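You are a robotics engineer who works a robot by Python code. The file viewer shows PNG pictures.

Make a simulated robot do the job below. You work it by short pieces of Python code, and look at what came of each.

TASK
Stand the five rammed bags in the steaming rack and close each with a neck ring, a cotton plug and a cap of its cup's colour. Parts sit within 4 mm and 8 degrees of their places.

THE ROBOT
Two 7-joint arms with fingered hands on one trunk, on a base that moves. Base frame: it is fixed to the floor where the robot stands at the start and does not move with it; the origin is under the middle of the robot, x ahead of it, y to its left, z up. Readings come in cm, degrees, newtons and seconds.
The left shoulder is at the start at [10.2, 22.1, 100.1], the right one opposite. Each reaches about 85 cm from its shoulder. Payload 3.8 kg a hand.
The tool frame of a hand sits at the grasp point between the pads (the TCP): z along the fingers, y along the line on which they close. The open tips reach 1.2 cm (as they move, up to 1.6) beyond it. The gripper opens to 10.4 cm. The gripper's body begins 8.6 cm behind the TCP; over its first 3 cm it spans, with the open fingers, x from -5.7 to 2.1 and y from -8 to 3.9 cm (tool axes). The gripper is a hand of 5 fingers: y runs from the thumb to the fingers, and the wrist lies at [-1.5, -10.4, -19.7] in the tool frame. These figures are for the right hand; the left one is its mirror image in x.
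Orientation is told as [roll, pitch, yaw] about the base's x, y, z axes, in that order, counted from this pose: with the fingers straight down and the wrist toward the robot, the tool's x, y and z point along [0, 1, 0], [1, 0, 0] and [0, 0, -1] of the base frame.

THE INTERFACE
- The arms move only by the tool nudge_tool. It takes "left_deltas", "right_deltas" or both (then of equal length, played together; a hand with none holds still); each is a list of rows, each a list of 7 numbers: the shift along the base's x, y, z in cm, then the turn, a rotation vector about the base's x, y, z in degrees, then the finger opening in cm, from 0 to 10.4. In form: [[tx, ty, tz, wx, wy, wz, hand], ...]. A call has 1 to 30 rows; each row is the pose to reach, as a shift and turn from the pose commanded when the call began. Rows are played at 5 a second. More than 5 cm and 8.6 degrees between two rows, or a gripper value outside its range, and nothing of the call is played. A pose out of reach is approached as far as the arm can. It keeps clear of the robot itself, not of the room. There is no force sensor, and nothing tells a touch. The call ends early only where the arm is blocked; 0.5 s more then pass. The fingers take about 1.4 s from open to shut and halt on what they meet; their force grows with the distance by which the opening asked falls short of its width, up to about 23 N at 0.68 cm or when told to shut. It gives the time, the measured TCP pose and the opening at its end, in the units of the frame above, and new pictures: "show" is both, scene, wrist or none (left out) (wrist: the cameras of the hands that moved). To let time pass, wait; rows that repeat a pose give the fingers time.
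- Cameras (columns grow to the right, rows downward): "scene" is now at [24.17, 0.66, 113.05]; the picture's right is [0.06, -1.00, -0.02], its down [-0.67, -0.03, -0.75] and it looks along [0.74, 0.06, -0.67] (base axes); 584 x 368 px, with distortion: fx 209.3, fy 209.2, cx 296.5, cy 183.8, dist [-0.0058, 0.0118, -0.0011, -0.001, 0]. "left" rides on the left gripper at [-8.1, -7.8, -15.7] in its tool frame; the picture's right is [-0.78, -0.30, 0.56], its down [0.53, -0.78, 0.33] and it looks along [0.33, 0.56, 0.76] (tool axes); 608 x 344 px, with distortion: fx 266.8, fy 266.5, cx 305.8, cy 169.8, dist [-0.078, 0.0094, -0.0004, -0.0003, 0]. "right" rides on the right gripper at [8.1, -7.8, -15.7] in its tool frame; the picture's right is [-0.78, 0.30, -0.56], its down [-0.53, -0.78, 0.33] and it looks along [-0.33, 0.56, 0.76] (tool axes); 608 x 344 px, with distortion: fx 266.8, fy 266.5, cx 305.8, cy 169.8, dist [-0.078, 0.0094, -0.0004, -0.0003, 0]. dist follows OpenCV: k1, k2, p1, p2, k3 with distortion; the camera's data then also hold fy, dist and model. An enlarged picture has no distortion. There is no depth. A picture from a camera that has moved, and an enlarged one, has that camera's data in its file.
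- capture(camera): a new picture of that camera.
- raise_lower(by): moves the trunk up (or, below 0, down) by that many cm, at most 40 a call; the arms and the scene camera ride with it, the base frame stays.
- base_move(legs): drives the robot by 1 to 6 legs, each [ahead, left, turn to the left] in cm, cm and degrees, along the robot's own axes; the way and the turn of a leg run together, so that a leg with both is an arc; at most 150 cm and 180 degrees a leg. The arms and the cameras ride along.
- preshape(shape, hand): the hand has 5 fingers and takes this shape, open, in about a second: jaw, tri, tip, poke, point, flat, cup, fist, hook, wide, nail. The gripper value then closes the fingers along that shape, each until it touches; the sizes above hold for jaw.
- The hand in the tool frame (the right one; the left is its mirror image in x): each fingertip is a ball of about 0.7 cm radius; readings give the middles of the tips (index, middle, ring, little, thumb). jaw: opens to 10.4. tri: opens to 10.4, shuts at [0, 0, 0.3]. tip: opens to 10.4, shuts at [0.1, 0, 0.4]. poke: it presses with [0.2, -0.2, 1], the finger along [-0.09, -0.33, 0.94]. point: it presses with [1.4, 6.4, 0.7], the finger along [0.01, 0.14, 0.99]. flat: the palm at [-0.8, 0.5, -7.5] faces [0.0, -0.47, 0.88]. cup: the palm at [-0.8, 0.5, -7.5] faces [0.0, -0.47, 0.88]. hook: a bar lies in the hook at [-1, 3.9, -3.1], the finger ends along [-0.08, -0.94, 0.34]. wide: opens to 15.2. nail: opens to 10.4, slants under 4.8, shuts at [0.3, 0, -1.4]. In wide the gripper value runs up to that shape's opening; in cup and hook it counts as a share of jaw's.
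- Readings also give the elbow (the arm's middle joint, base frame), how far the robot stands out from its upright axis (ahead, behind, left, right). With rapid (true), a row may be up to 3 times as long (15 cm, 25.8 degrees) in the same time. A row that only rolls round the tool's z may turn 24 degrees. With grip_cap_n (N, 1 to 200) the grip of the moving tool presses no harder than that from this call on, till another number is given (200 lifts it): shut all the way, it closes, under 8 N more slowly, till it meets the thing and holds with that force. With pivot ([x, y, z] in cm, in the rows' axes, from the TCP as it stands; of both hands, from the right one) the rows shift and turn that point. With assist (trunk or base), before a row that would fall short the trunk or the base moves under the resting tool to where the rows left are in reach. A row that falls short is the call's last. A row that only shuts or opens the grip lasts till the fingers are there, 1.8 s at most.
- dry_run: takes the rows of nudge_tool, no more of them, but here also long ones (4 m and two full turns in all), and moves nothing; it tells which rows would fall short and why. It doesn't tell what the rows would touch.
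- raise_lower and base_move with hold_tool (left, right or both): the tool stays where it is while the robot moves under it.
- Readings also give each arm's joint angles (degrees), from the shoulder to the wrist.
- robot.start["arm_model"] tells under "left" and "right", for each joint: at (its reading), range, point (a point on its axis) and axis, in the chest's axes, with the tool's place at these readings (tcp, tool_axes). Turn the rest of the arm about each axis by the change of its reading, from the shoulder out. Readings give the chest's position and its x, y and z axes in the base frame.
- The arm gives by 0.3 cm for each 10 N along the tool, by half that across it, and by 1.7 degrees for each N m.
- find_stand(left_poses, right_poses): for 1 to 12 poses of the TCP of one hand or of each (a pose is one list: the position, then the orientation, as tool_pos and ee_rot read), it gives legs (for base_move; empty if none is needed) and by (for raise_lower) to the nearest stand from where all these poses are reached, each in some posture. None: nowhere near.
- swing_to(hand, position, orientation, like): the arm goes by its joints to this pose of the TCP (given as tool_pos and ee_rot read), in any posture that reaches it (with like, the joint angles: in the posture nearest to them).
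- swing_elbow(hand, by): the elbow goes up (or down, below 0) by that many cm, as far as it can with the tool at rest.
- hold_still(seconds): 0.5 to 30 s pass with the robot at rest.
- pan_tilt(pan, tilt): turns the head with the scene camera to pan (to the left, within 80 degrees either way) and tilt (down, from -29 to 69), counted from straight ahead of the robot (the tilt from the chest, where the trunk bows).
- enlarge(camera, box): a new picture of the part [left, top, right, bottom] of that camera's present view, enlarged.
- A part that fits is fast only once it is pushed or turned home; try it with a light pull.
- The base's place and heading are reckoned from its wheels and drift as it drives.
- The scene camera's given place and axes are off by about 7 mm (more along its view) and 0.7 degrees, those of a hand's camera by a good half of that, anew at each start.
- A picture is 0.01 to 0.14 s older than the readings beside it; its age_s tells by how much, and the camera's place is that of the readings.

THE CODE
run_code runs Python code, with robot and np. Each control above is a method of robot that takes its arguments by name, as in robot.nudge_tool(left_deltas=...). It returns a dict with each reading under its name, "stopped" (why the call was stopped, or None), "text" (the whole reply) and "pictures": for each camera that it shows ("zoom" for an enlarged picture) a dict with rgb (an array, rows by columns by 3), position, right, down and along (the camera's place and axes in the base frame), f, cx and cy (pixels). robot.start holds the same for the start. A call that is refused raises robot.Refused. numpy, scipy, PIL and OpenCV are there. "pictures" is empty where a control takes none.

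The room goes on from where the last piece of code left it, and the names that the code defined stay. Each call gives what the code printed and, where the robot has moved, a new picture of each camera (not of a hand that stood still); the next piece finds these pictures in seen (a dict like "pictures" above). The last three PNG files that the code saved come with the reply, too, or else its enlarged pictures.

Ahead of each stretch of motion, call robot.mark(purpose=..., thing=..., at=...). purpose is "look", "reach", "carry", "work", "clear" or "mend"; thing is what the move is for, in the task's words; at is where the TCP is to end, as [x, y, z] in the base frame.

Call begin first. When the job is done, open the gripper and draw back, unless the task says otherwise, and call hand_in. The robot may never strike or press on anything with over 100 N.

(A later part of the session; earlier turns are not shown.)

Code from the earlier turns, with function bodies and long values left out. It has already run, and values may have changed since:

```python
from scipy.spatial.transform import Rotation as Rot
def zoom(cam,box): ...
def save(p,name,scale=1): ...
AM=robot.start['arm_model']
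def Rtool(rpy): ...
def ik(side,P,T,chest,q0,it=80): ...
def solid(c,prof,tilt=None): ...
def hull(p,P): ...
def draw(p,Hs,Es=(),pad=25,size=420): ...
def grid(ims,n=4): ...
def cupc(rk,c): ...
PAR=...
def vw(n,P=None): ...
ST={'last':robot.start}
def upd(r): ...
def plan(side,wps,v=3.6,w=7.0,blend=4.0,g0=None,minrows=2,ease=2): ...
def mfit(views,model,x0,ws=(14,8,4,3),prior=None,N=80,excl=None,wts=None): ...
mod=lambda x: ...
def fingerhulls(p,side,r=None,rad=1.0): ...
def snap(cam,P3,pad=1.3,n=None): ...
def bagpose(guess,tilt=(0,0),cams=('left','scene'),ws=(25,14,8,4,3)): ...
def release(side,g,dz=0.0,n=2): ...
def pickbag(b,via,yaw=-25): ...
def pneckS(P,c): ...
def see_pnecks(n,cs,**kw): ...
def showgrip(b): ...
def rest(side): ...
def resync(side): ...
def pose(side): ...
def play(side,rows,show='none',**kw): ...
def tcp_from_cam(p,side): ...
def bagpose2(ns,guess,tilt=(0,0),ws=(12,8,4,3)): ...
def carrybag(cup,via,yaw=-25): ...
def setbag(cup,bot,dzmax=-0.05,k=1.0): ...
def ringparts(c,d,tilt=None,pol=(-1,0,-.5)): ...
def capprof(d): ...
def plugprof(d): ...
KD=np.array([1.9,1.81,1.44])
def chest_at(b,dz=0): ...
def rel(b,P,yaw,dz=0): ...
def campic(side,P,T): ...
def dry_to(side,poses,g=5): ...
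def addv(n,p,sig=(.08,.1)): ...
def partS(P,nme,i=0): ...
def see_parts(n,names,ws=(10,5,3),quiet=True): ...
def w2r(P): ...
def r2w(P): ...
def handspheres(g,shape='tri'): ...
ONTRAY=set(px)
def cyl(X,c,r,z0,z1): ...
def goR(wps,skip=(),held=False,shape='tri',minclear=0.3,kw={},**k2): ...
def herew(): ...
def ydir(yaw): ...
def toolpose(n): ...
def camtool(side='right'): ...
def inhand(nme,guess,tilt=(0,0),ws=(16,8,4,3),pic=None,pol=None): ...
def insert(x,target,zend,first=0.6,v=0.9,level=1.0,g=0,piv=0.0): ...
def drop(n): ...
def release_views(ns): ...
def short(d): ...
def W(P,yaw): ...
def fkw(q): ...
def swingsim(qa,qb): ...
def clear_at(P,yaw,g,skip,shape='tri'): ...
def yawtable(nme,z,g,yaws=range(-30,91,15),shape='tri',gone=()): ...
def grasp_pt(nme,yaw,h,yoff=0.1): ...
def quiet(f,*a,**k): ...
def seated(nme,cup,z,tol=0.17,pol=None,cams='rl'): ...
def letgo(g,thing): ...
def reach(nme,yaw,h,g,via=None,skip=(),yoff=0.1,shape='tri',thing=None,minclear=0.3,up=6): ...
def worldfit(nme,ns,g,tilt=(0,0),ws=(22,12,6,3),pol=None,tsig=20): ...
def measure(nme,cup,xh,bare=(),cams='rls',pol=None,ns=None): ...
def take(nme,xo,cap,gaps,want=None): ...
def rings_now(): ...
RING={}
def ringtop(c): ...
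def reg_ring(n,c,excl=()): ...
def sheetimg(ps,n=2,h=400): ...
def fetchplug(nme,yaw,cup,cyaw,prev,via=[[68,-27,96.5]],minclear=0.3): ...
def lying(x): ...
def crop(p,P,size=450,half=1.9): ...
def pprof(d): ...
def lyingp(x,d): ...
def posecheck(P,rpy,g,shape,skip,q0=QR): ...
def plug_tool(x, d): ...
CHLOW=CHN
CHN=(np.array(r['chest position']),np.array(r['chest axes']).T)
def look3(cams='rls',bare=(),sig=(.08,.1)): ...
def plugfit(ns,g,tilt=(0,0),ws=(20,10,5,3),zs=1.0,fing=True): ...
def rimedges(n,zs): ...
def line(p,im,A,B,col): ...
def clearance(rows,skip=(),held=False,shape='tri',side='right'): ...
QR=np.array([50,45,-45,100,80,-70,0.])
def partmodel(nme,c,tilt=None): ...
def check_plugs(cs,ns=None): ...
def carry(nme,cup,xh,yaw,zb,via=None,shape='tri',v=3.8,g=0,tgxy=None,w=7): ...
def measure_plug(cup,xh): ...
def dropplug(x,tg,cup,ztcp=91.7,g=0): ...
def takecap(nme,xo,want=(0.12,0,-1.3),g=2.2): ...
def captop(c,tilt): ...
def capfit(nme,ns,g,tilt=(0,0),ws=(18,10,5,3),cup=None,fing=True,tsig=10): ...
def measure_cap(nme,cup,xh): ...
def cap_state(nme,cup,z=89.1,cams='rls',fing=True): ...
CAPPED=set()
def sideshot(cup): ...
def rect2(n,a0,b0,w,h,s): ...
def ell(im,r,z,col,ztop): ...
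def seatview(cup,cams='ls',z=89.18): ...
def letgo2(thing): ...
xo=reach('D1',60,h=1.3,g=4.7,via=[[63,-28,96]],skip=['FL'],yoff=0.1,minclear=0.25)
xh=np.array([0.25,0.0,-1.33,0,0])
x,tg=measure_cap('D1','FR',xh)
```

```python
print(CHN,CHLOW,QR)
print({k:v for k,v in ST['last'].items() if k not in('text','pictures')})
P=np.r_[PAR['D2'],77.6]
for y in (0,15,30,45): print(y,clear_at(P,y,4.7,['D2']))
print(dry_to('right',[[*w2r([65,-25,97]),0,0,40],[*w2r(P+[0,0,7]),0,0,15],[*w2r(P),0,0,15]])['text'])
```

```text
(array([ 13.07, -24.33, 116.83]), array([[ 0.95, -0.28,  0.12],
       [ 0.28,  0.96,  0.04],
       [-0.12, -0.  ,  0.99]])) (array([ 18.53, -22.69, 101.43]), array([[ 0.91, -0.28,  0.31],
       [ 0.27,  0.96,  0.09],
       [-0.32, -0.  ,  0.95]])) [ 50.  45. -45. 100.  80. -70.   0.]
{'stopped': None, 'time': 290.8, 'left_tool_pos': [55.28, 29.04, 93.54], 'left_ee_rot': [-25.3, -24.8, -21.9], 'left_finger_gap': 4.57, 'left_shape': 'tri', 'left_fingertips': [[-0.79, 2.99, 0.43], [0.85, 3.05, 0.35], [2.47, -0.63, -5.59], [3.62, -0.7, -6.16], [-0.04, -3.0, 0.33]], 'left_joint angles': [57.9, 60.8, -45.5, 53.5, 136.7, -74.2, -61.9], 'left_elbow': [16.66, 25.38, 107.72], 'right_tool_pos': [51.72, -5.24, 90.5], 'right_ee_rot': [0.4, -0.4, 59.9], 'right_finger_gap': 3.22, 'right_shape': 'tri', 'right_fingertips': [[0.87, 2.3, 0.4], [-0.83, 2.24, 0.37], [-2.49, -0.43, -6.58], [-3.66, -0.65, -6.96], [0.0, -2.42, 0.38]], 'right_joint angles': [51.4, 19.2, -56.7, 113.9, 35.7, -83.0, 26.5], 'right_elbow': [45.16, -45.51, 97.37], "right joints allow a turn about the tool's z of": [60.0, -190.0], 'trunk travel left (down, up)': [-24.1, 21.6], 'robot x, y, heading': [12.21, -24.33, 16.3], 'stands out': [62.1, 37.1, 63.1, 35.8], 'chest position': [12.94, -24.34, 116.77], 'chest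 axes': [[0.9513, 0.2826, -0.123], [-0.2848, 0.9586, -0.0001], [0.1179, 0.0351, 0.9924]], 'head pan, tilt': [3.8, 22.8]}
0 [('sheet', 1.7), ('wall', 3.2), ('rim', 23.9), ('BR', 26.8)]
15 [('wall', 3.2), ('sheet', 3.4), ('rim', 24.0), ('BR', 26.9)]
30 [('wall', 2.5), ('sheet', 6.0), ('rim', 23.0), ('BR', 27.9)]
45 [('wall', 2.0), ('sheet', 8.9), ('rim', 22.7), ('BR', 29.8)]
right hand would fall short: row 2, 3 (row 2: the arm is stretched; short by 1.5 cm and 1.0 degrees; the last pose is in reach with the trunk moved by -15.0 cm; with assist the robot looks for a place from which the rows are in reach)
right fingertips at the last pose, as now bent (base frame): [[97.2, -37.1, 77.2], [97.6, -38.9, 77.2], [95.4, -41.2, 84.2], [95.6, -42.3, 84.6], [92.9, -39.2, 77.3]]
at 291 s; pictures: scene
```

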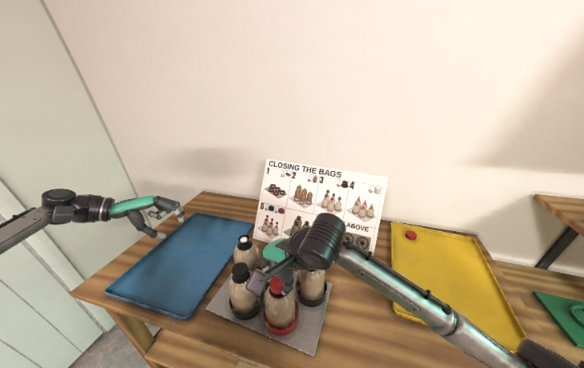

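```python
from scipy.spatial.transform import Slerp
def chest_at(f):
    R=Slerp([0,1],Rot.from_matrix([CHN[1],CHLOW[1]]))(f).as_matrix(); return (CHN[0]*(1-f)+CHLOW[0]*f,R)
PB=np.r_[RING['BL'][:2],90.3]
for f in (0.5,0.65,0.8,1.0):
    ch=chest_at(f); print('f',f)
    for y in (10,20,30):
        for dz in (0,7):
            q,e,m,el=ik('right',w2r(P+[0,0,dz]),Rtool([0,0,y]),ch,[50,45,-30,60,60,-55,-10],80); print('   D2',y,dz,round(e,1),round(m),q.round(0),el.round(0))
    for y in (45,60,75):
        for dz in (0,5):
            q,e,m,el=ik('right',w2r(PB+[0,0,dz]),Rtool([0,0,y]),ch,[60,10,-55,90,40,-80,20],80); print('   BL',y,dz,round(e,1),round(m),q.round(0),el.round(0))
print(AM['right']['range'])
```

```text
f 0.5
   D2 10 0 0.0 38 [ 75.  29. -38.  40.  43. -56.   7.] [ 53. -48.  98.]
   D2 10 7 0.0 44 [ 80.  32. -40.  46.  44. -64.   9.] [ 53. -50. 100.]
   D2 20 0 0.0 32 [ 77.  28. -37.  34.  51. -55. -11.] [ 53. -48.  99.]
   D2 20 7 0.0 39 [ 81.  31. -38.  41.  51. -63.  -6.] [ 54. -49. 101.]
   D2 30 0 0.0 20 [ 82.  24. -34.  22.  58. -55. -31.] [ 54. -46. 101.]
   D2 30 7 0.0 31 [ 85.  29. -37.  33.  58. -63. -23.] [ 54. -48. 102.]
   BL 45 0 0.0 20 [ 95.  -3. -78.  73.  52. -74.  47.] [ 52. -31. 105.]
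   BL 45 5 0.0 20 [103.  -3. -78.  72.  59. -75.  47.] [ 52. -31. 109.]
   BL 60 0 0.0 22 [ 93.  -1. -74.  72.  59. -69.  28.] [ 53. -32. 104.]
   BL 60 5 0.0 22 [100.  -1. -74.  71.  65. -71.  28.] [ 53. -32. 108.]
   BL 75 0 0.0 22 [ 92.  -1. -72.  68.  68. -66.   8.] [ 53. -32. 104.]
   BL 75 5 0.0 22 [ 99.  -1. -71.  67.  74. -69.   8.] [ 53. -32. 107.]
f 0.65
   D2 10 0 0.0 46 [ 76.  32. -39.  48.  43. -60.  10.] [ 53. -50.  96.]
   D2 10 7 0.0 48 [ 82.  34. -40.  51.  45. -67.  11.] [ 54. -51.  98.]
   D2 20 0 0.0 41 [ 77.  32. -37.  43.  51. -59.  -6.] [ 54. -50.  96.]
   D2 20 7 0.0 45 [ 83.  34. -39.  47.  52. -66.  -4.] [ 54. -51.  99.]
   D2 30 0 0.0 34 [ 80.  30. -35.  36.  58. -59. -23.] [ 54. -49.  97.]
   D2 30 7 0.0 38 [ 86.  32. -38.  40.  59. -67. -19.] [ 55. -50. 100.]
   BL 45 0 0.0 21 [101.  -2. -78.  75.  55. -75.  49.] [ 53. -31. 104.]
   BL 45 5 0.0 20 [108.  -3. -78.  73.  63. -77.  48.] [ 53. -31. 108.]
   BL 60 0 0.0 23 [ 98.  -0. -74.  74.  61. -71.  30.] [ 54. -32. 103.]
   BL 60 5 0.0 22 [105.  -1. -74.  72.  67. -72.  29.] [ 54. -32. 107.]
   BL 75 0 0.0 23 [ 97.  -0. -72.  70.  70. -68.   9.] [ 54. -32. 103.]
   BL 75 5 0.0 22 [103.  -1. -71.  68.  76. -70.   9.] [ 54. -32. 106.]
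f 0.8
   D2 10 0 0.0 51 [ 78.  35. -39.  54.  44. -64.  12.] [ 54. -51.  93.]
   D2 10 7 0.0 44 [ 85.  37. -41.  55.  47. -71.  12.] [ 55. -52.  96.]
   D2 20 0 0.0 48 [ 79.  35. -38.  50.  51. -62.  -3.] [ 54. -51.  94.]
   D2 20 7 0.0 46 [ 86.  36. -40.  51.  53. -69.  -1.] [ 55. -51.  97.]
   D2 30 0 0.0 42 [ 81.  33. -36.  44.  58. -63. -19.] [ 54. -50.  95.]
   D2 30 7 0.0 43 [ 88.  35. -39.  45.  60. -70. -16.] [ 55. -51.  98.]
   BL 45 0 0.0 21 [106.  -2. -78.  76.  59. -77.  50.] [ 54. -31. 104.]
   BL 45 5 0.0 20 [113.  -3. -78.  73.  66. -78.  48.] [ 54. -31. 107.]
   BL 60 0 0.0 23 [103.   0. -74.  76.  64. -72.  31.] [ 55. -32. 102.]
   BL 60 5 0.0 22 [110.  -1. -74.  73.  70. -74.  30.] [ 54. -32. 106.]
   BL 75 0 0.0 23 [101.   0. -72.  72.  72. -69.  11.] [ 55. -32. 102.]
   BL 75 5 0.0 22 [108.  -1. -71.  69.  78. -72.  10.] [ 54. -32. 105.]
f 1.0
   D2 10 0 0.0 47 [ 81.  38. -39.  60.  46. -68.  14.] [ 55. -52.  91.]
   D2 10 7 0.0 41 [ 90.  39. -43.  59.  49. -74.  14.] [ 56. -52.  94.]
   D2 20 0 0.0 48 [ 82.  38. -38.  56.  53. -67.   0.] [ 55. -52.  91.]
   D2 20 7 0.0 42 [ 90.  39. -41.  56.  55. -73.   1.] [ 56. -52.  95.]
   D2 30 0 0.0 48 [ 83.  37. -37.  51.  60. -67. -15.] [ 55. -52.  92.]
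   D2 30 7 0.0 42 [ 92.  38. -40.  51.  61. -73. -13.] [ 56. -52.  95.]
   BL 45 0 0.0 21 [113.  -2. -78.  77.  63. -78.  51.] [ 55. -31. 103.]
   BL 45 5 0.0 20 [120.  -3. -77.  73.  70. -80.  49.] [ 54. -31. 106.]
   BL 60 0 0.0 23 [110.   0. -74.  77.  67. -74.  33.] [ 56. -32. 101.]
   BL 60 5 0.0 22 [116.  -1. -73.  73.  74. -76.  31.] [ 55. -31. 105.]
   BL 75 0 0.0 24 [108.   1. -71.  73.  75. -71.  13.] [ 56. -32. 100.]
   BL 75 5 0.0 22 [114.  -1. -70.  69.  80. -74.  12.] [ 55. -31. 104.]
[[-66.0, 170.0], [-23.0, 147.0], [-147.0, 147.0], [2.0, 144.0], [-164.0, 164.0], [-115.0, 115.0], [-172.0, 172.0]]
at 291 s; pictures: none, as the robot has not moved
```

```python
letgo2('red cap'); CAPPED.add('FR')
tgD=grasp_pt('D2',15,1.3,0.1)
robot.mark(purpose='reach',thing='red cap',at=list(w2r(tgD)))
p=herew()
r=goR([(np.r_[p[:2],96.5],[0,0,60],4.7),(np.array([66,-29,97.0]),[0,0,38],4.7),(np.array([91.5,-38.3,94.5]),[0,0,15],4.7)],skip=['FR'],v=4.2,blend=[3,9],ease=3,minclear=0.5)
```

```text
right t 291.9 cmd [51.85 -5.24 90.64] pos [51.87, -5.37, 90.67] rot [0.4, -0.3, 59.9] gap 4.51 rows 3 q [ 52.  19. -57. 114.  36. -83.  26.]
clear [('FL', 3.8), ('BM', 4.0), ('BR', 4.8), ('sheet', 5.9)]
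right t 296.1 cmd [ 91.21 -38.88  94.5 ] pos [91.21, -39.04, 94.48] rot [0.0, 0.2, 15.1] gap 4.67 rows 18 q [ 72.  32. -32.  51.  42. -69.   2.]
at 296 s; pictures: scene, right
```

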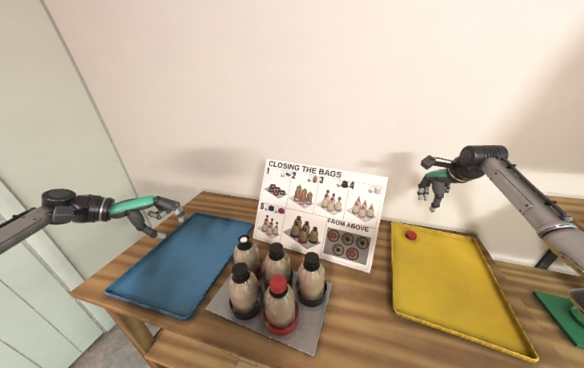

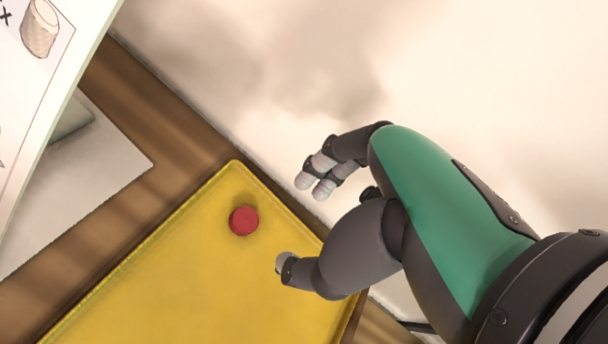

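```python
print(handspheres(4.7,'tri').round(1))
for k in PAR:
    if 'sh' in k: print(k,PAR[k])
for y in (15,22,28):
    print(y,[clear_at(np.array(a),y,4.7,['D2'])[:2] for a in ([91.5,-38.3,90],[91.5,-38.3,85],[95.3,-37.9,82],[95.3,-37.9,77.6])])
print(clear_at(np.array([91.5,-38.3,85]),15,4.7,[]))
```

```text
[[  0.   -2.8   0.4   0.7]
 [  0.   -3.4  -0.2   0.8]
 [  0.   -4.   -0.7   0.8]
 [  0.   -4.6  -1.3   0.9]
 [  0.   -4.6  -1.3   0.9]
 [  0.   -4.8  -2.2   1. ]
 [  0.   -5.   -3.1   1.2]
 [  0.   -5.2  -4.    1.3]
 [  0.   -5.2  -4.    1.4]
 [  0.   -5.   -5.5   1.7]
 [  0.   -4.7  -7.    1.9]
 [  0.   -4.5  -8.5   2.2]
 [ -0.9   3.    0.4   0.7]
 [ -0.9   3.3  -0.3   0.8]
 [ -0.9   3.5  -1.1   0.8]
 [ -0.9   3.8  -1.8   0.8]
 [ -0.9   3.8  -1.8   0.8]
 [ -0.9   3.7  -2.9   0.9]
 [ -0.9   3.6  -3.9   1. ]
 [ -0.9   3.5  -5.    1. ]
 [ -0.9   3.5  -5.    1. ]
 [ -0.9   2.9  -6.2   1.1]
 [ -0.9   2.4  -7.3   1.2]
 [ -0.9   1.8  -8.5   1.3]
 [  0.9   3.    0.4   0.7]
 [  0.9   3.3  -0.3   0.8]
 [  0.9   3.5  -1.1   0.8]
 [  0.9   3.8  -1.8   0.8]
 [  0.9   3.8  -1.8   0.8]
 [  0.9   3.7  -2.9   0.9]
 [  0.9   3.6  -3.9   1. ]
 [  0.9   3.5  -5.    1. ]
 [  0.9   3.5  -5.    1. ]
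 [  0.9   2.9  -6.2   1.1]
 [  0.9   2.4  -7.3   1.2]
 [  0.9   1.8  -8.5   1.3]
 [ -2.5  -0.7  -5.3   0.8]
 [ -2.5   0.5  -5.2   0.9]
 [ -2.5   1.8  -5.1   0.9]
 [ -2.5   3.   -5.    1. ]
 [ -4.   -0.7  -5.3   0.8]
 [ -4.    0.5  -5.2   0.9]
 [ -4.    1.8  -5.1   0.9]
 [ -4.    3.   -5.    1. ]
 [ -1.7  -1.  -10.    4.2]
 [ -1.6  -4.1 -13.2   4.6]
 [ -1.6  -7.3 -16.5   5.1]
 [ -1.5 -10.4 -19.7   5.5]
 [  8.1  -7.8 -15.7   3.5]]
sheet [2.04 3.82 2.17]
15 [[('sheet', 6.9), ('wall', 7.2)], [('sheet', 5.3), ('wall', 7.2)], [('wall', 3.3), ('sheet', 3.3)], [('wall', 3.3), ('sheet', 3.4)]]
22 [[('wall', 6.8), ('sheet', 8.2)], [('sheet', 6.6), ('wall', 6.8)], [('wall', 3.0), ('sheet', 4.6)], [('wall', 3.0), ('sheet', 4.6)]]
28 [[('wall', 6.5), ('sheet', 9.2)], [('wall', 6.5), ('sheet', 7.7)], [('wall', 2.7), ('sheet', 5.7)], [('wall', 2.7), ('sheet', 5.6)]]
[('sheet', 5.3), ('D2', 6.2), ('wall', 7.2), ('rim', 24.4)]
at 296 s; pictures: none, as the robot has not moved
```

```python
r=upd(robot.raise_lower(by=-9,hold_tool='left')); print(r['text'])
resync('right'); resync('left')
CHN=(np.array(r['chest position']),np.array(r['chest axes']).T); print(CHN)
print(herew())
```

```text
time: 298.2
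left_tool_pos: [55.36, 29.13, 93.61]
left_ee_rot: [-25.2, -24.9, -22.0]
left_finger_gap: 4.57
left_shape: tri
left_fingertips: [[-0.79, 2.99, 0.43], [0.85, 3.05, 0.35], [2.47, -0.63, -5.59], [3.62, -0.7, -6.16], [-0.04, -3.0, 0.33]]
left_joint angles: [66.0, 72.8, -41.5, 69.7, 138.8, -73.9, -49.6]
left_elbow: [14.99, 28.05, 101.19]
right_tool_pos: [91.26, -39.04, 85.6]
right_ee_rot: [0.0, 0.1, 14.8]
right_finger_gap: 4.67
right_shape: tri
right_fingertips: [[0.85, 3.02, 0.5], [-0.86, 3.13, 0.41], [-2.46, -0.75, -5.51], [-3.59, -0.76, -6.13], [-0.03, -3.07, 0.29]]
right_joint angles: [68.2, 30.8, -16.6, 65.9, 33.3, -78.4, 2.6]
right_elbow: [51.97, -50.6, 93.44]
trunk travel left (down, up): [-15.1, 30.6]
robot x, y, heading: [12.21, -24.33, 16.3]
stands out: [78.0, 37.1, 63.2, 42.7]
chest position: [16.22, -23.32, 107.17]
chest axes: [[0.9299, 0.2763, -0.2429], [-0.2848, 0.9586, -0.0001], [0.2328, 0.0693, 0.97]]
head pan, tilt: [3.8, 22.8]
sync right [ 91.27 -38.86  85.68] [-0.05  0.12 14.75]
sync left [55.4  28.84 93.55] [-25.28 -24.91 -22.09]
(array([ 16.22, -23.32, 107.17]), array([[ 0.93, -0.28,  0.23],
       [ 0.28,  0.96,  0.07],
       [-0.24, -0.  ,  0.97]]))
[ 91.56 -38.28  85.68]
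at 298 s; pictures: scene, right
```

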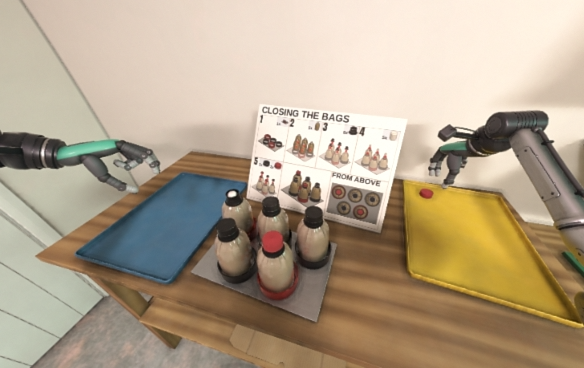

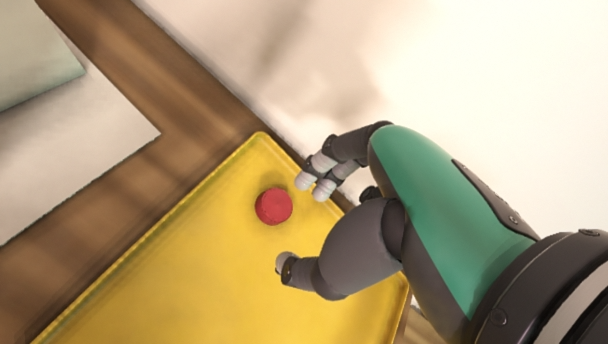

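```python
SBOX=[200,100,415,275]
p,R=pose('right'); gs=R.inv().apply(w2r(np.r_[PAR['D2'],PAR['zt'][0]])-p); print(gs)
z=zoom('right',[225,150,340,250]); xo,im=inhand('D2',gs,pic=z,ws=(30,16,8,4,3)); save(im,'a.png')
b=p+R.apply(xo[:3]); print('cap',r2w(b),PAR['D2'])
c=seen['right']; K=np.array([[c['f'],0,c['cx']],[0,c.get('fy',c['f']),c['cy']],[0,0,1]])
import cv2
def hit(c,u,v,zz):
    n=cv2.undistortPoints(np.array([[[u,v]]],float),K,np.array([-0.078,0.0094,-0.0004,-0.0003,0]))[0,0]
    d=np.array(c['along'])+n[0]*np.array(c['right'])+n[1]*np.array(c['down']); o=np.array(c['position']); return r2w(o+d*(zz-o[2])/d[2])
for uv in [(262,135),(285,157),(300,172),(345,215),(230,153),(150,230)]: print(uv,hit(c,*uv,77.15))
z2=zoom('right',[200,110,380,260]); save(z2['rgb'],'b.png')
```

```text
[ 3.82 -0.66 -9.41]
in hand: bottom [ 3.8  -0.6  -9.16] tilt [0.08 0.05] err 0.18
cap [ 95.37 -37.87  76.51] [ 95.41 -37.92]
(262, 135) [100.58 -31.68  77.15]
(285, 157) [100.82 -35.28  77.15]
(300, 172) [100.92 -37.77  77.15]
(345, 215) [101.45 -45.64  77.15]
(230, 153) [ 96.01 -30.89  77.15]
(150, 230) [ 85.8  -31.3   77.15]
at 298 s; pictures: a.png, b.png
```

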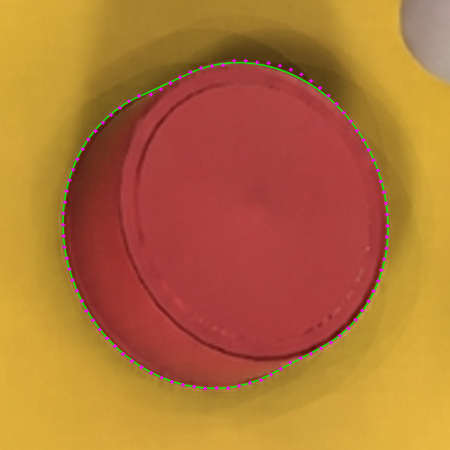

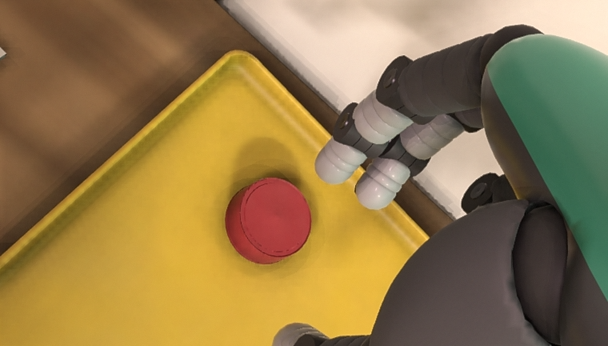

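```python
tgD=grasp_pt('D2',18,1.3,0.1)
r=goR([(tgD+[0,0,3.5],[0,0,18],4.7),(tgD,[0,0,18],4.7)],skip=['D2'],v=2.6,blend=[2],ease=2,minclear=1)
xo,im=inhand('D2',[0.1,0,-1.3]); save(im,'a.png')
```

```text
clear [('wall', 3.2), ('sheet', 3.9), ('rim', 23.7), ('BR', 27.0)]
right t 299.8 cmd [ 95.02 -38.57  77.56] pos [94.98, -38.7, 77.57] rot [0.1, -0.2, 18.2] gap 4.69 rows 6 q [ 72.  25. -18.  43.  34. -62.  -9.]
in hand: bottom [ 0.14  0.03 -1.27] tilt [-0.4  -0.98] err 0.12
at 300 s; pictures: scene, right, a.png
```

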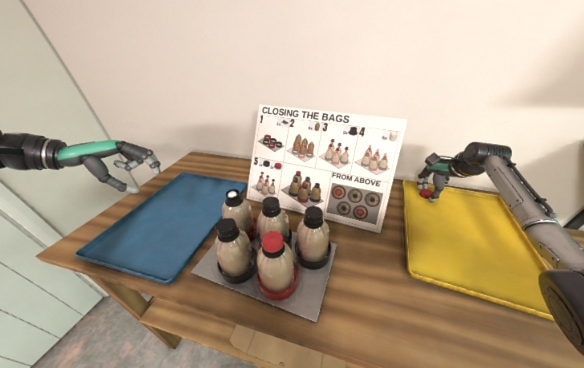

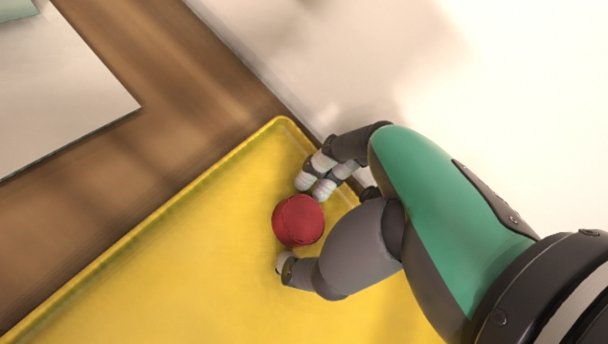

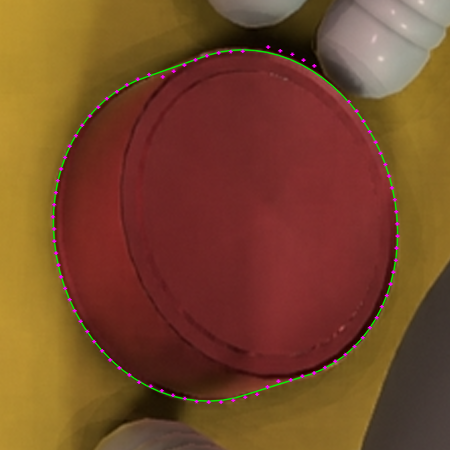

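```python
xh=takecap('D2',xo,want=(0.12,0,-1.3)); print(xh)
xh=np.array([0.2,0.0,-1.33,0,0])
Rz=Rot.from_euler('z',60+PAR['b1'][2],degrees=True); tgB=np.r_[RING['BL'][:2],91.2]-Rz.apply(xh[:3]); p=herew()
W=[(p+[-0.5,0,5],[0,0,19],2.2),(np.array([67,-31,96.0]),[0,0,42],2.2),(tgB+[0,-2,3.6],[0,0,60],2.2),(tgB,[0,0,60],2.2)]
KW=dict(v=3.6,w=7,blend=[3,10,3],ease=3)
rows=plan('right',[(w2r(a),b,c) for a,b,c in W],**KW); print(len(rows)); ONTRAY.discard('D2')
print(clearance(rows,['BL'],True)); print(robot.dry_run(right_deltas=np.round(rows[:30],3).tolist())['text'])
```

```text
right t 300.5 cmd [ 95.02 -38.57  77.56] pos [95.01, -38.71, 77.74] rot [0.2, -0.1, 18.2] gap 3.48 rows 1 q [ 72.  25. -18.  43.  34. -63.  -9.]
[[0.89, 2.28, 0.35], [-0.9, 2.29, 0.34], [0.02, -2.48, 0.34]]
in hand: bottom [ 0.01 -0.04 -1.32] tilt [-0.36 -1.21] err 0.07
[ 0.01 -0.04 -1.32 -0.36 -1.21]
25
[('BR', 2.7), ('BM', 2.7), ('wall', 3.2), ('sheet', 4.0)]
every row is in reach
right fingertips at the last pose, as now bent (base frame): [[61.3, 11.8, 92.0], [62.9, 10.9, 92.0], [62.8, 7.5, 98.0], [63.7, 6.9, 98.7], [59.7, 7.2, 92.1]]
at 301 s; pictures: scene, right, b.png
```

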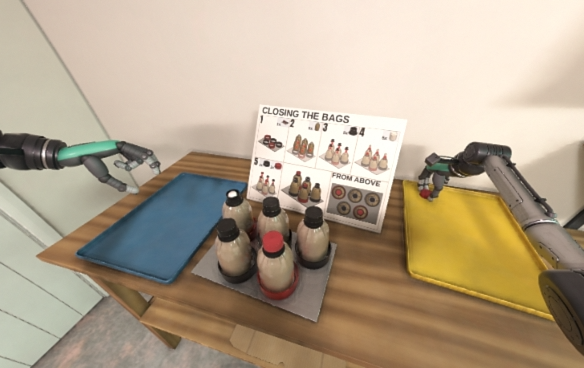

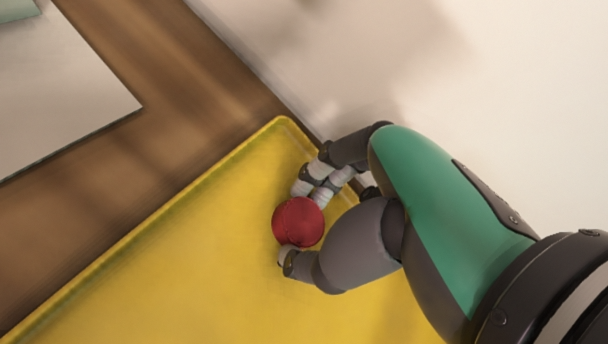

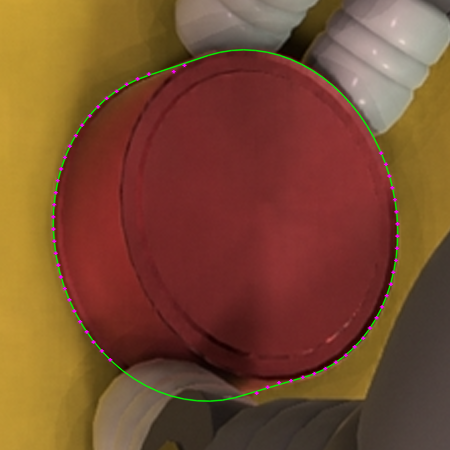

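```python
xh=np.array([0.08,0.0,-1.35,0,0]); tgB=np.r_[RING['BL'][:2],91.2]-Rz.apply(xh[:3])
W=[(p+[-0.5,0,5],[0,0,19],2.2),(np.array([67,-31,96.3]),[0,0,42],2.2),(tgB+[0,-2,3.8],[0,0,60],2.2),(tgB,[0,0,60],2.2)]
robot.mark(purpose='carry',thing='red cap',at=list(w2r(tgB-[0,0,2])))
r=goR(W,skip=['BL'],held=True,minclear=1.5,v=3.4,w=7,blend=[3,10,3],ease=3)
x,tg=measure_cap('D2','BL',xh)
```

```text
clear [('BR', 2.9), ('BM', 2.9), ('wall', 3.2), ('sheet', 4.0)]
right t 306.2 cmd [60.99  9.58 92.55] pos [60.94, 9.45, 92.42] rot [0.0, 0.2, 59.8] gap 3.17 rows 26 q [ 93.  -3. -66.  73.  55. -76.  26.]
{'r54': (17, [0.09, -0.03, 0.04, -0.02, -0.04, 0.05]), 'l54': (57, [0.07, -0.08, -0.08, -0.12, 0.05, 0.06]), 's54': (91, [-0.0, 0.02, 0.01, 0.01, 0.0, 0.01])}
tool [60.84  9.82 92.37] cmd [60.8   9.85 92.55]
cap bottom [61.08  9.82 91.05] tilt [0.2  0.15] err 0.36
target [60.84  9.92] miss [-0.24  0.1 ] in hand [ 0.12 -0.2  -1.33]
at 306 s; pictures: scene, right, a.png
```

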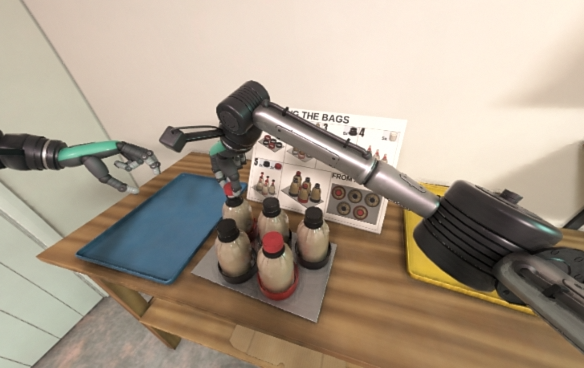

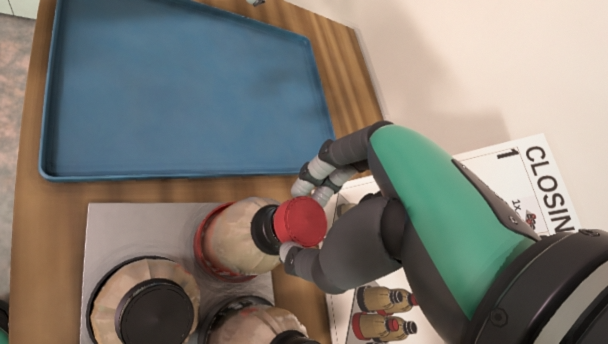

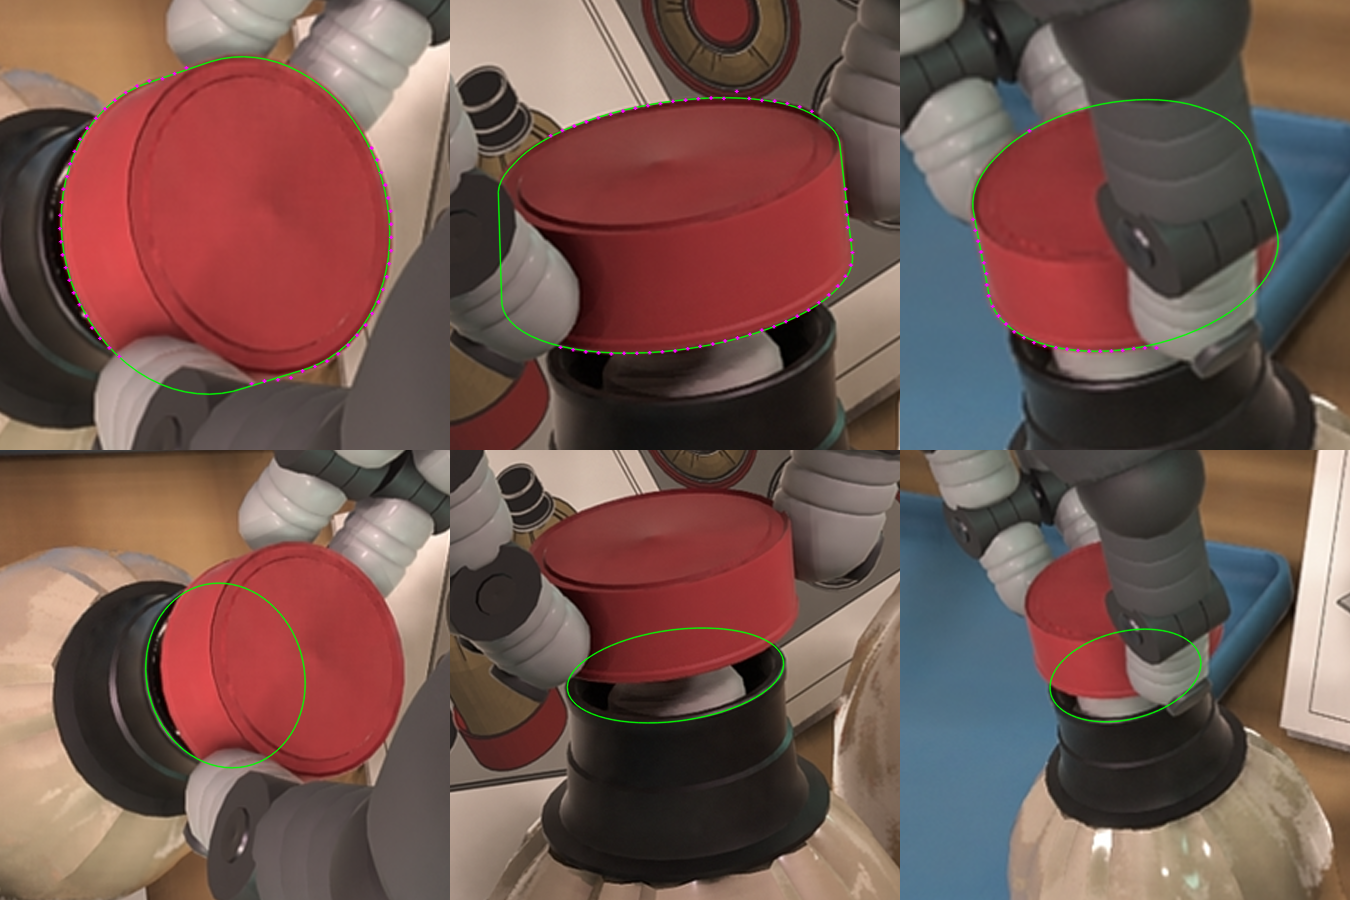

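```python
release_views(ST['ns']); r=insert(x,tg,88.85,level=0.7,g=2.2,first=0.4)
x2=cap_state('D2','BL',z=89.2,cams='ls')
save(grid(seatview('BL'),2),'b.png')
```

```text
shift [-0.24  0.11 -2.2 ] rpy [-0.16  0.07 60.  ]
right t 307.5 cmd [60.75  9.69 90.35] pos [60.73, 9.61, 90.43] rot [0.0, -0.2, 60.4] gap 3.23 rows 4 q [ 94.  -2. -70.  74.  57. -73.  28.]
{'l55': (56, [0.09, -0.1, -0.1, -0.11, 0.04, 0.03]), 's55': (90, [0.0, 0.04, -0.03, 0.0, -0.0, 0.0])}
cap bottom [60.81  9.98 89.25] tilt [-0.16 -0.27] err 0.25
vs ring [-0.03  0.06  1.39]
{'l56': (56, [0.09, -0.1, -0.1, -0.11, 0.04, 0.03]), 's56': (90, [0.0, 0.04, -0.03, 0.0, -0.0, 0.0])}
at 307 s; pictures: scene, right, a.png, b.png
```

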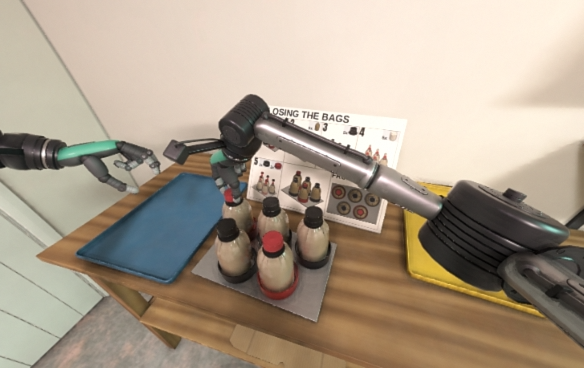

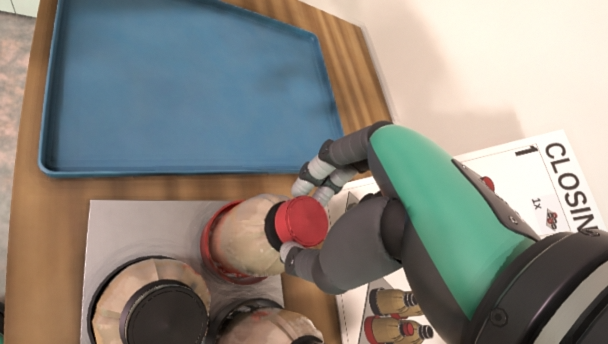

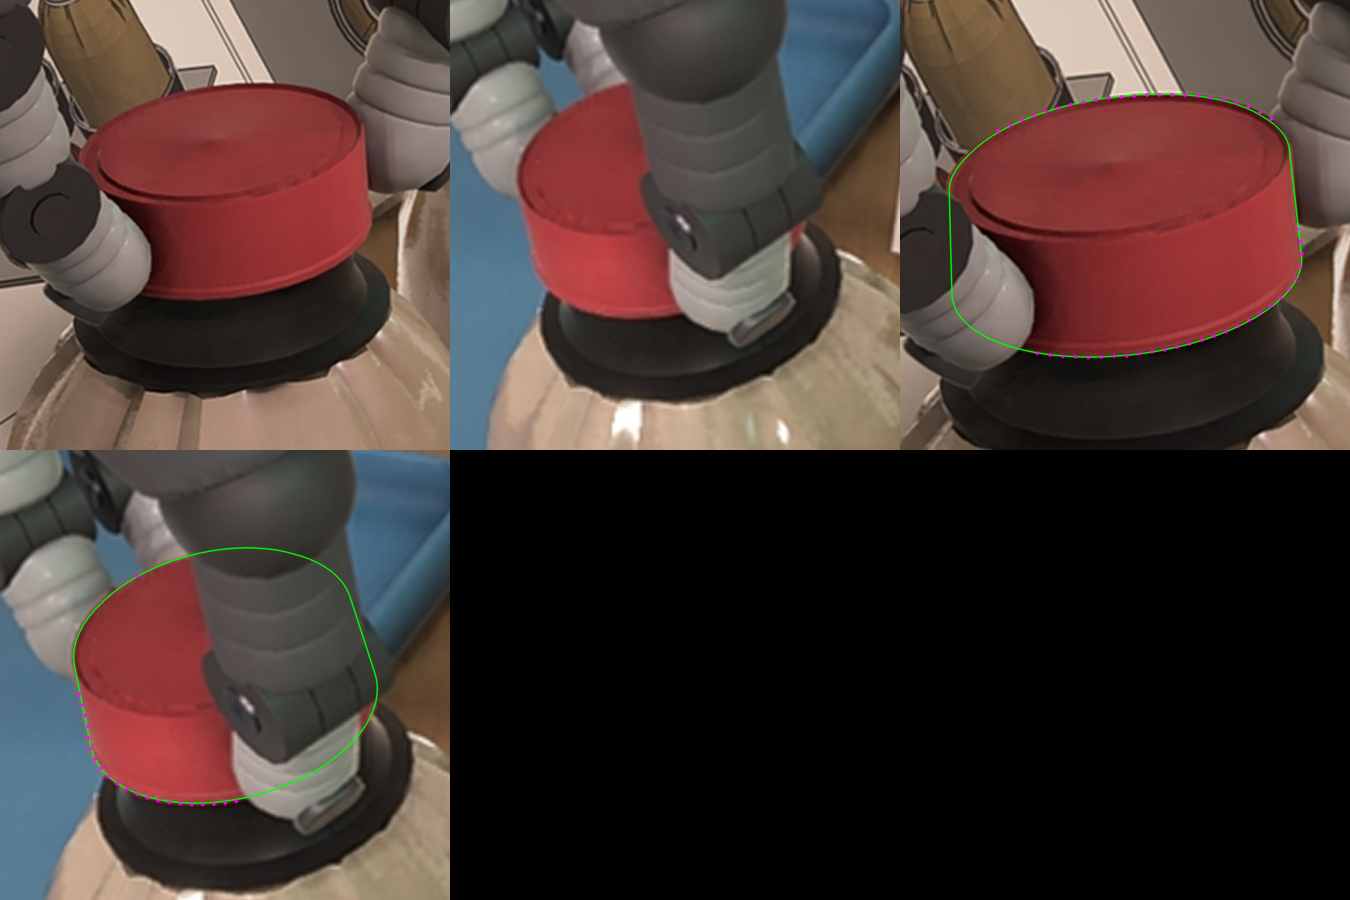

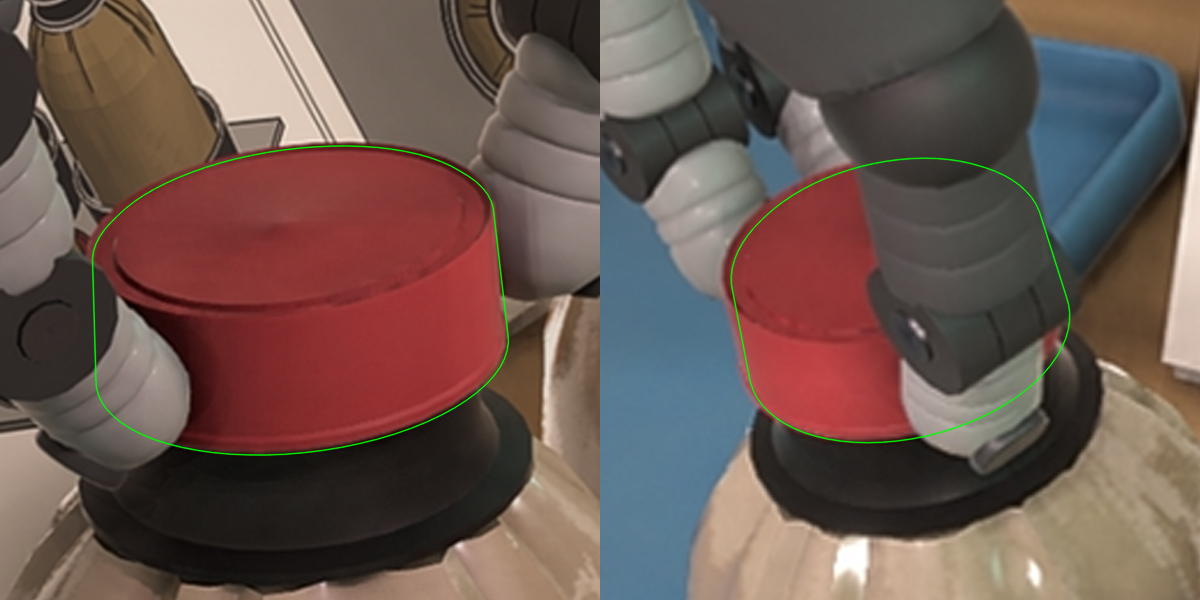

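```python
robot.mark(purpose='clear',thing='red cap',at=list(w2r([56,-30,99])))
play('right',np.array([[0,0,0.3,0,0,0,4.7]]*3,float)); CAPPED.add('BL')
p=herew()
r=goR([(np.r_[p[:2],97.0],[0,0,60],4.7),(np.array([56,-30,99.0]),[0,0,45],8.0)],skip=['BL'],v=4.0,blend=[3],ease=3,minclear=0.5)
```

```text
right t 308.6 cmd [60.75  9.69 90.65] pos [60.9, 9.52, 90.44] rot [0.1, 0.1, 60.3] gap 4.52 rows 3 q [ 94.  -2. -70.  74.  57. -73.  28.]
clear [('FL', 3.5), ('BM', 3.6), ('BR', 6.1), ('FR', 6.5)]
right t 312.2 cmd [ 55.79 -30.22  99.  ] pos [55.88, -30.28, 98.79] rot [0.2, -0.2, 45.1] gap 7.94 rows 15 q [ 87.  79. -44. 141.  91. -80.  34.]
at 312 s; pictures: scene, right
```

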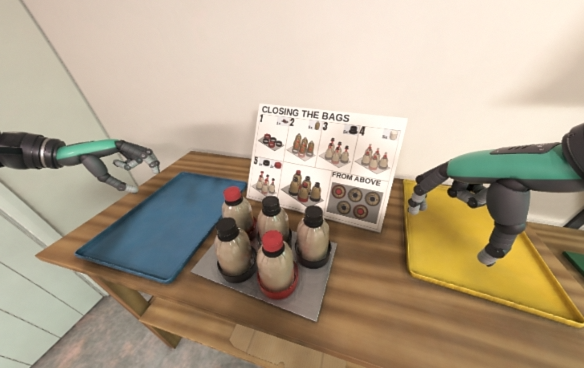

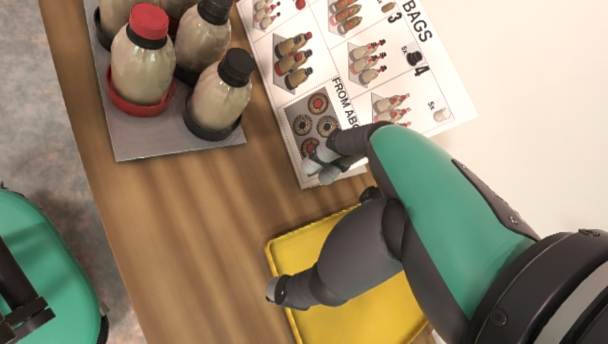

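```python
ns=look3('ls',sig=(.15,.15)); ims=[]
for c,n in dict(BL='D2',BM='K1',BR='K2',FL='K3',FR='D1').items():
    print(c,end=' ')
    try:
        x,im=capfit(n,ns,[*RING[c][:2],89.2],fing=False,tsig=1.5,ws=(8,5,3))
        print('    vs cup',(x[:2]-np.array(cupc(PAR['rack'],c))[:2]).round(2),'dist',np.linalg.norm(x[:2]-np.array(cupc(PAR['rack'],c))[:2]).round(2),'over ring',round(x[2]-RING[c][2],2))
    except Exception as e: print('err',e)
for n in ns:
    for c in ['BL','BM','BR','FL','FR']:
        p=vw(n); ims.append(draw(p,[hull(p,solid([*RING[c][:2],89.2],capprof(KD)))],size=330,pad=40))
save(grid(ims,5),'a.png'); release_views(ns)
z=zoom('scene',[180,150,400,330]); save(z['rgb'],'b.png')
z=zoom('left',[280,0,608,230]); save(z['rgb'],'c.png')
```

```text
{'l57': (116, [0.12, -0.07, -0.11, -0.13, 0.05, 0.06]), 's57': (146, [-0.0, 0.03, -0.06, -0.01, -0.01, -0.0])}
BL cap bottom [60.82  9.97 89.25] tilt [ 0.02 -0.6 ] err 0.28
    vs cup [ 0.03 -0.02] dist 0.03 over ring 1.4
BM cap bottom [60.88 -0.   89.31] tilt [0.49 4.11] err 0.64
    vs cup [-0.03 -0.01] dist 0.03 over ring 1.46
BR cap bottom [61.03 -9.78 89.31] tilt [1.73 3.31] err 0.55
    vs cup [-0.   0.2] dist 0.2 over ring 1.46
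FL cap bottom [51.91  5.09 89.27] tilt [0.41 0.3 ] err 0.36
    vs cup [0.04 0.2 ] dist 0.2 over ring 1.44
FR cap bottom [51.96 -4.86 89.24] tilt [ 0.01 -0.26] err 0.47
    vs cup [-0.02  0.23] dist 0.23 over ring 1.41
at 312 s; pictures: a.png, b.png, c.png
```

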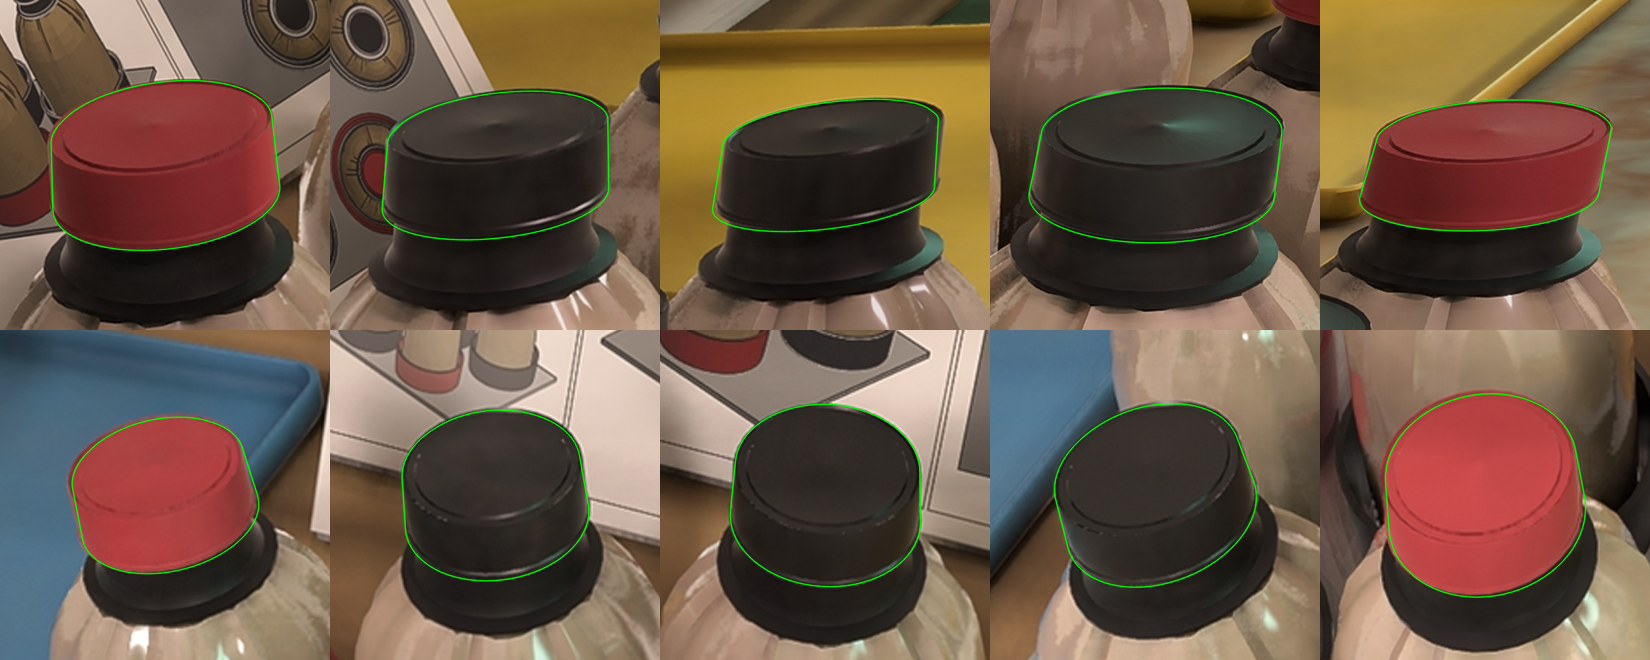

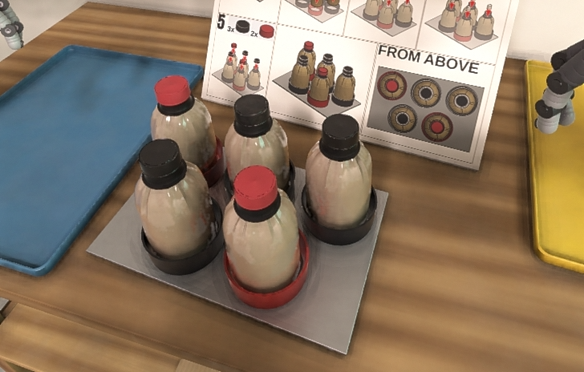

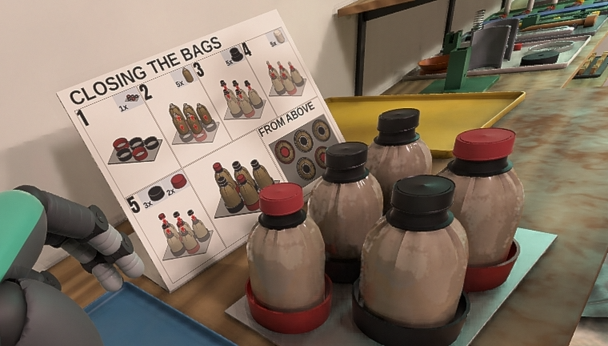

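Request:
hand_in()

```text
Handed in.
```

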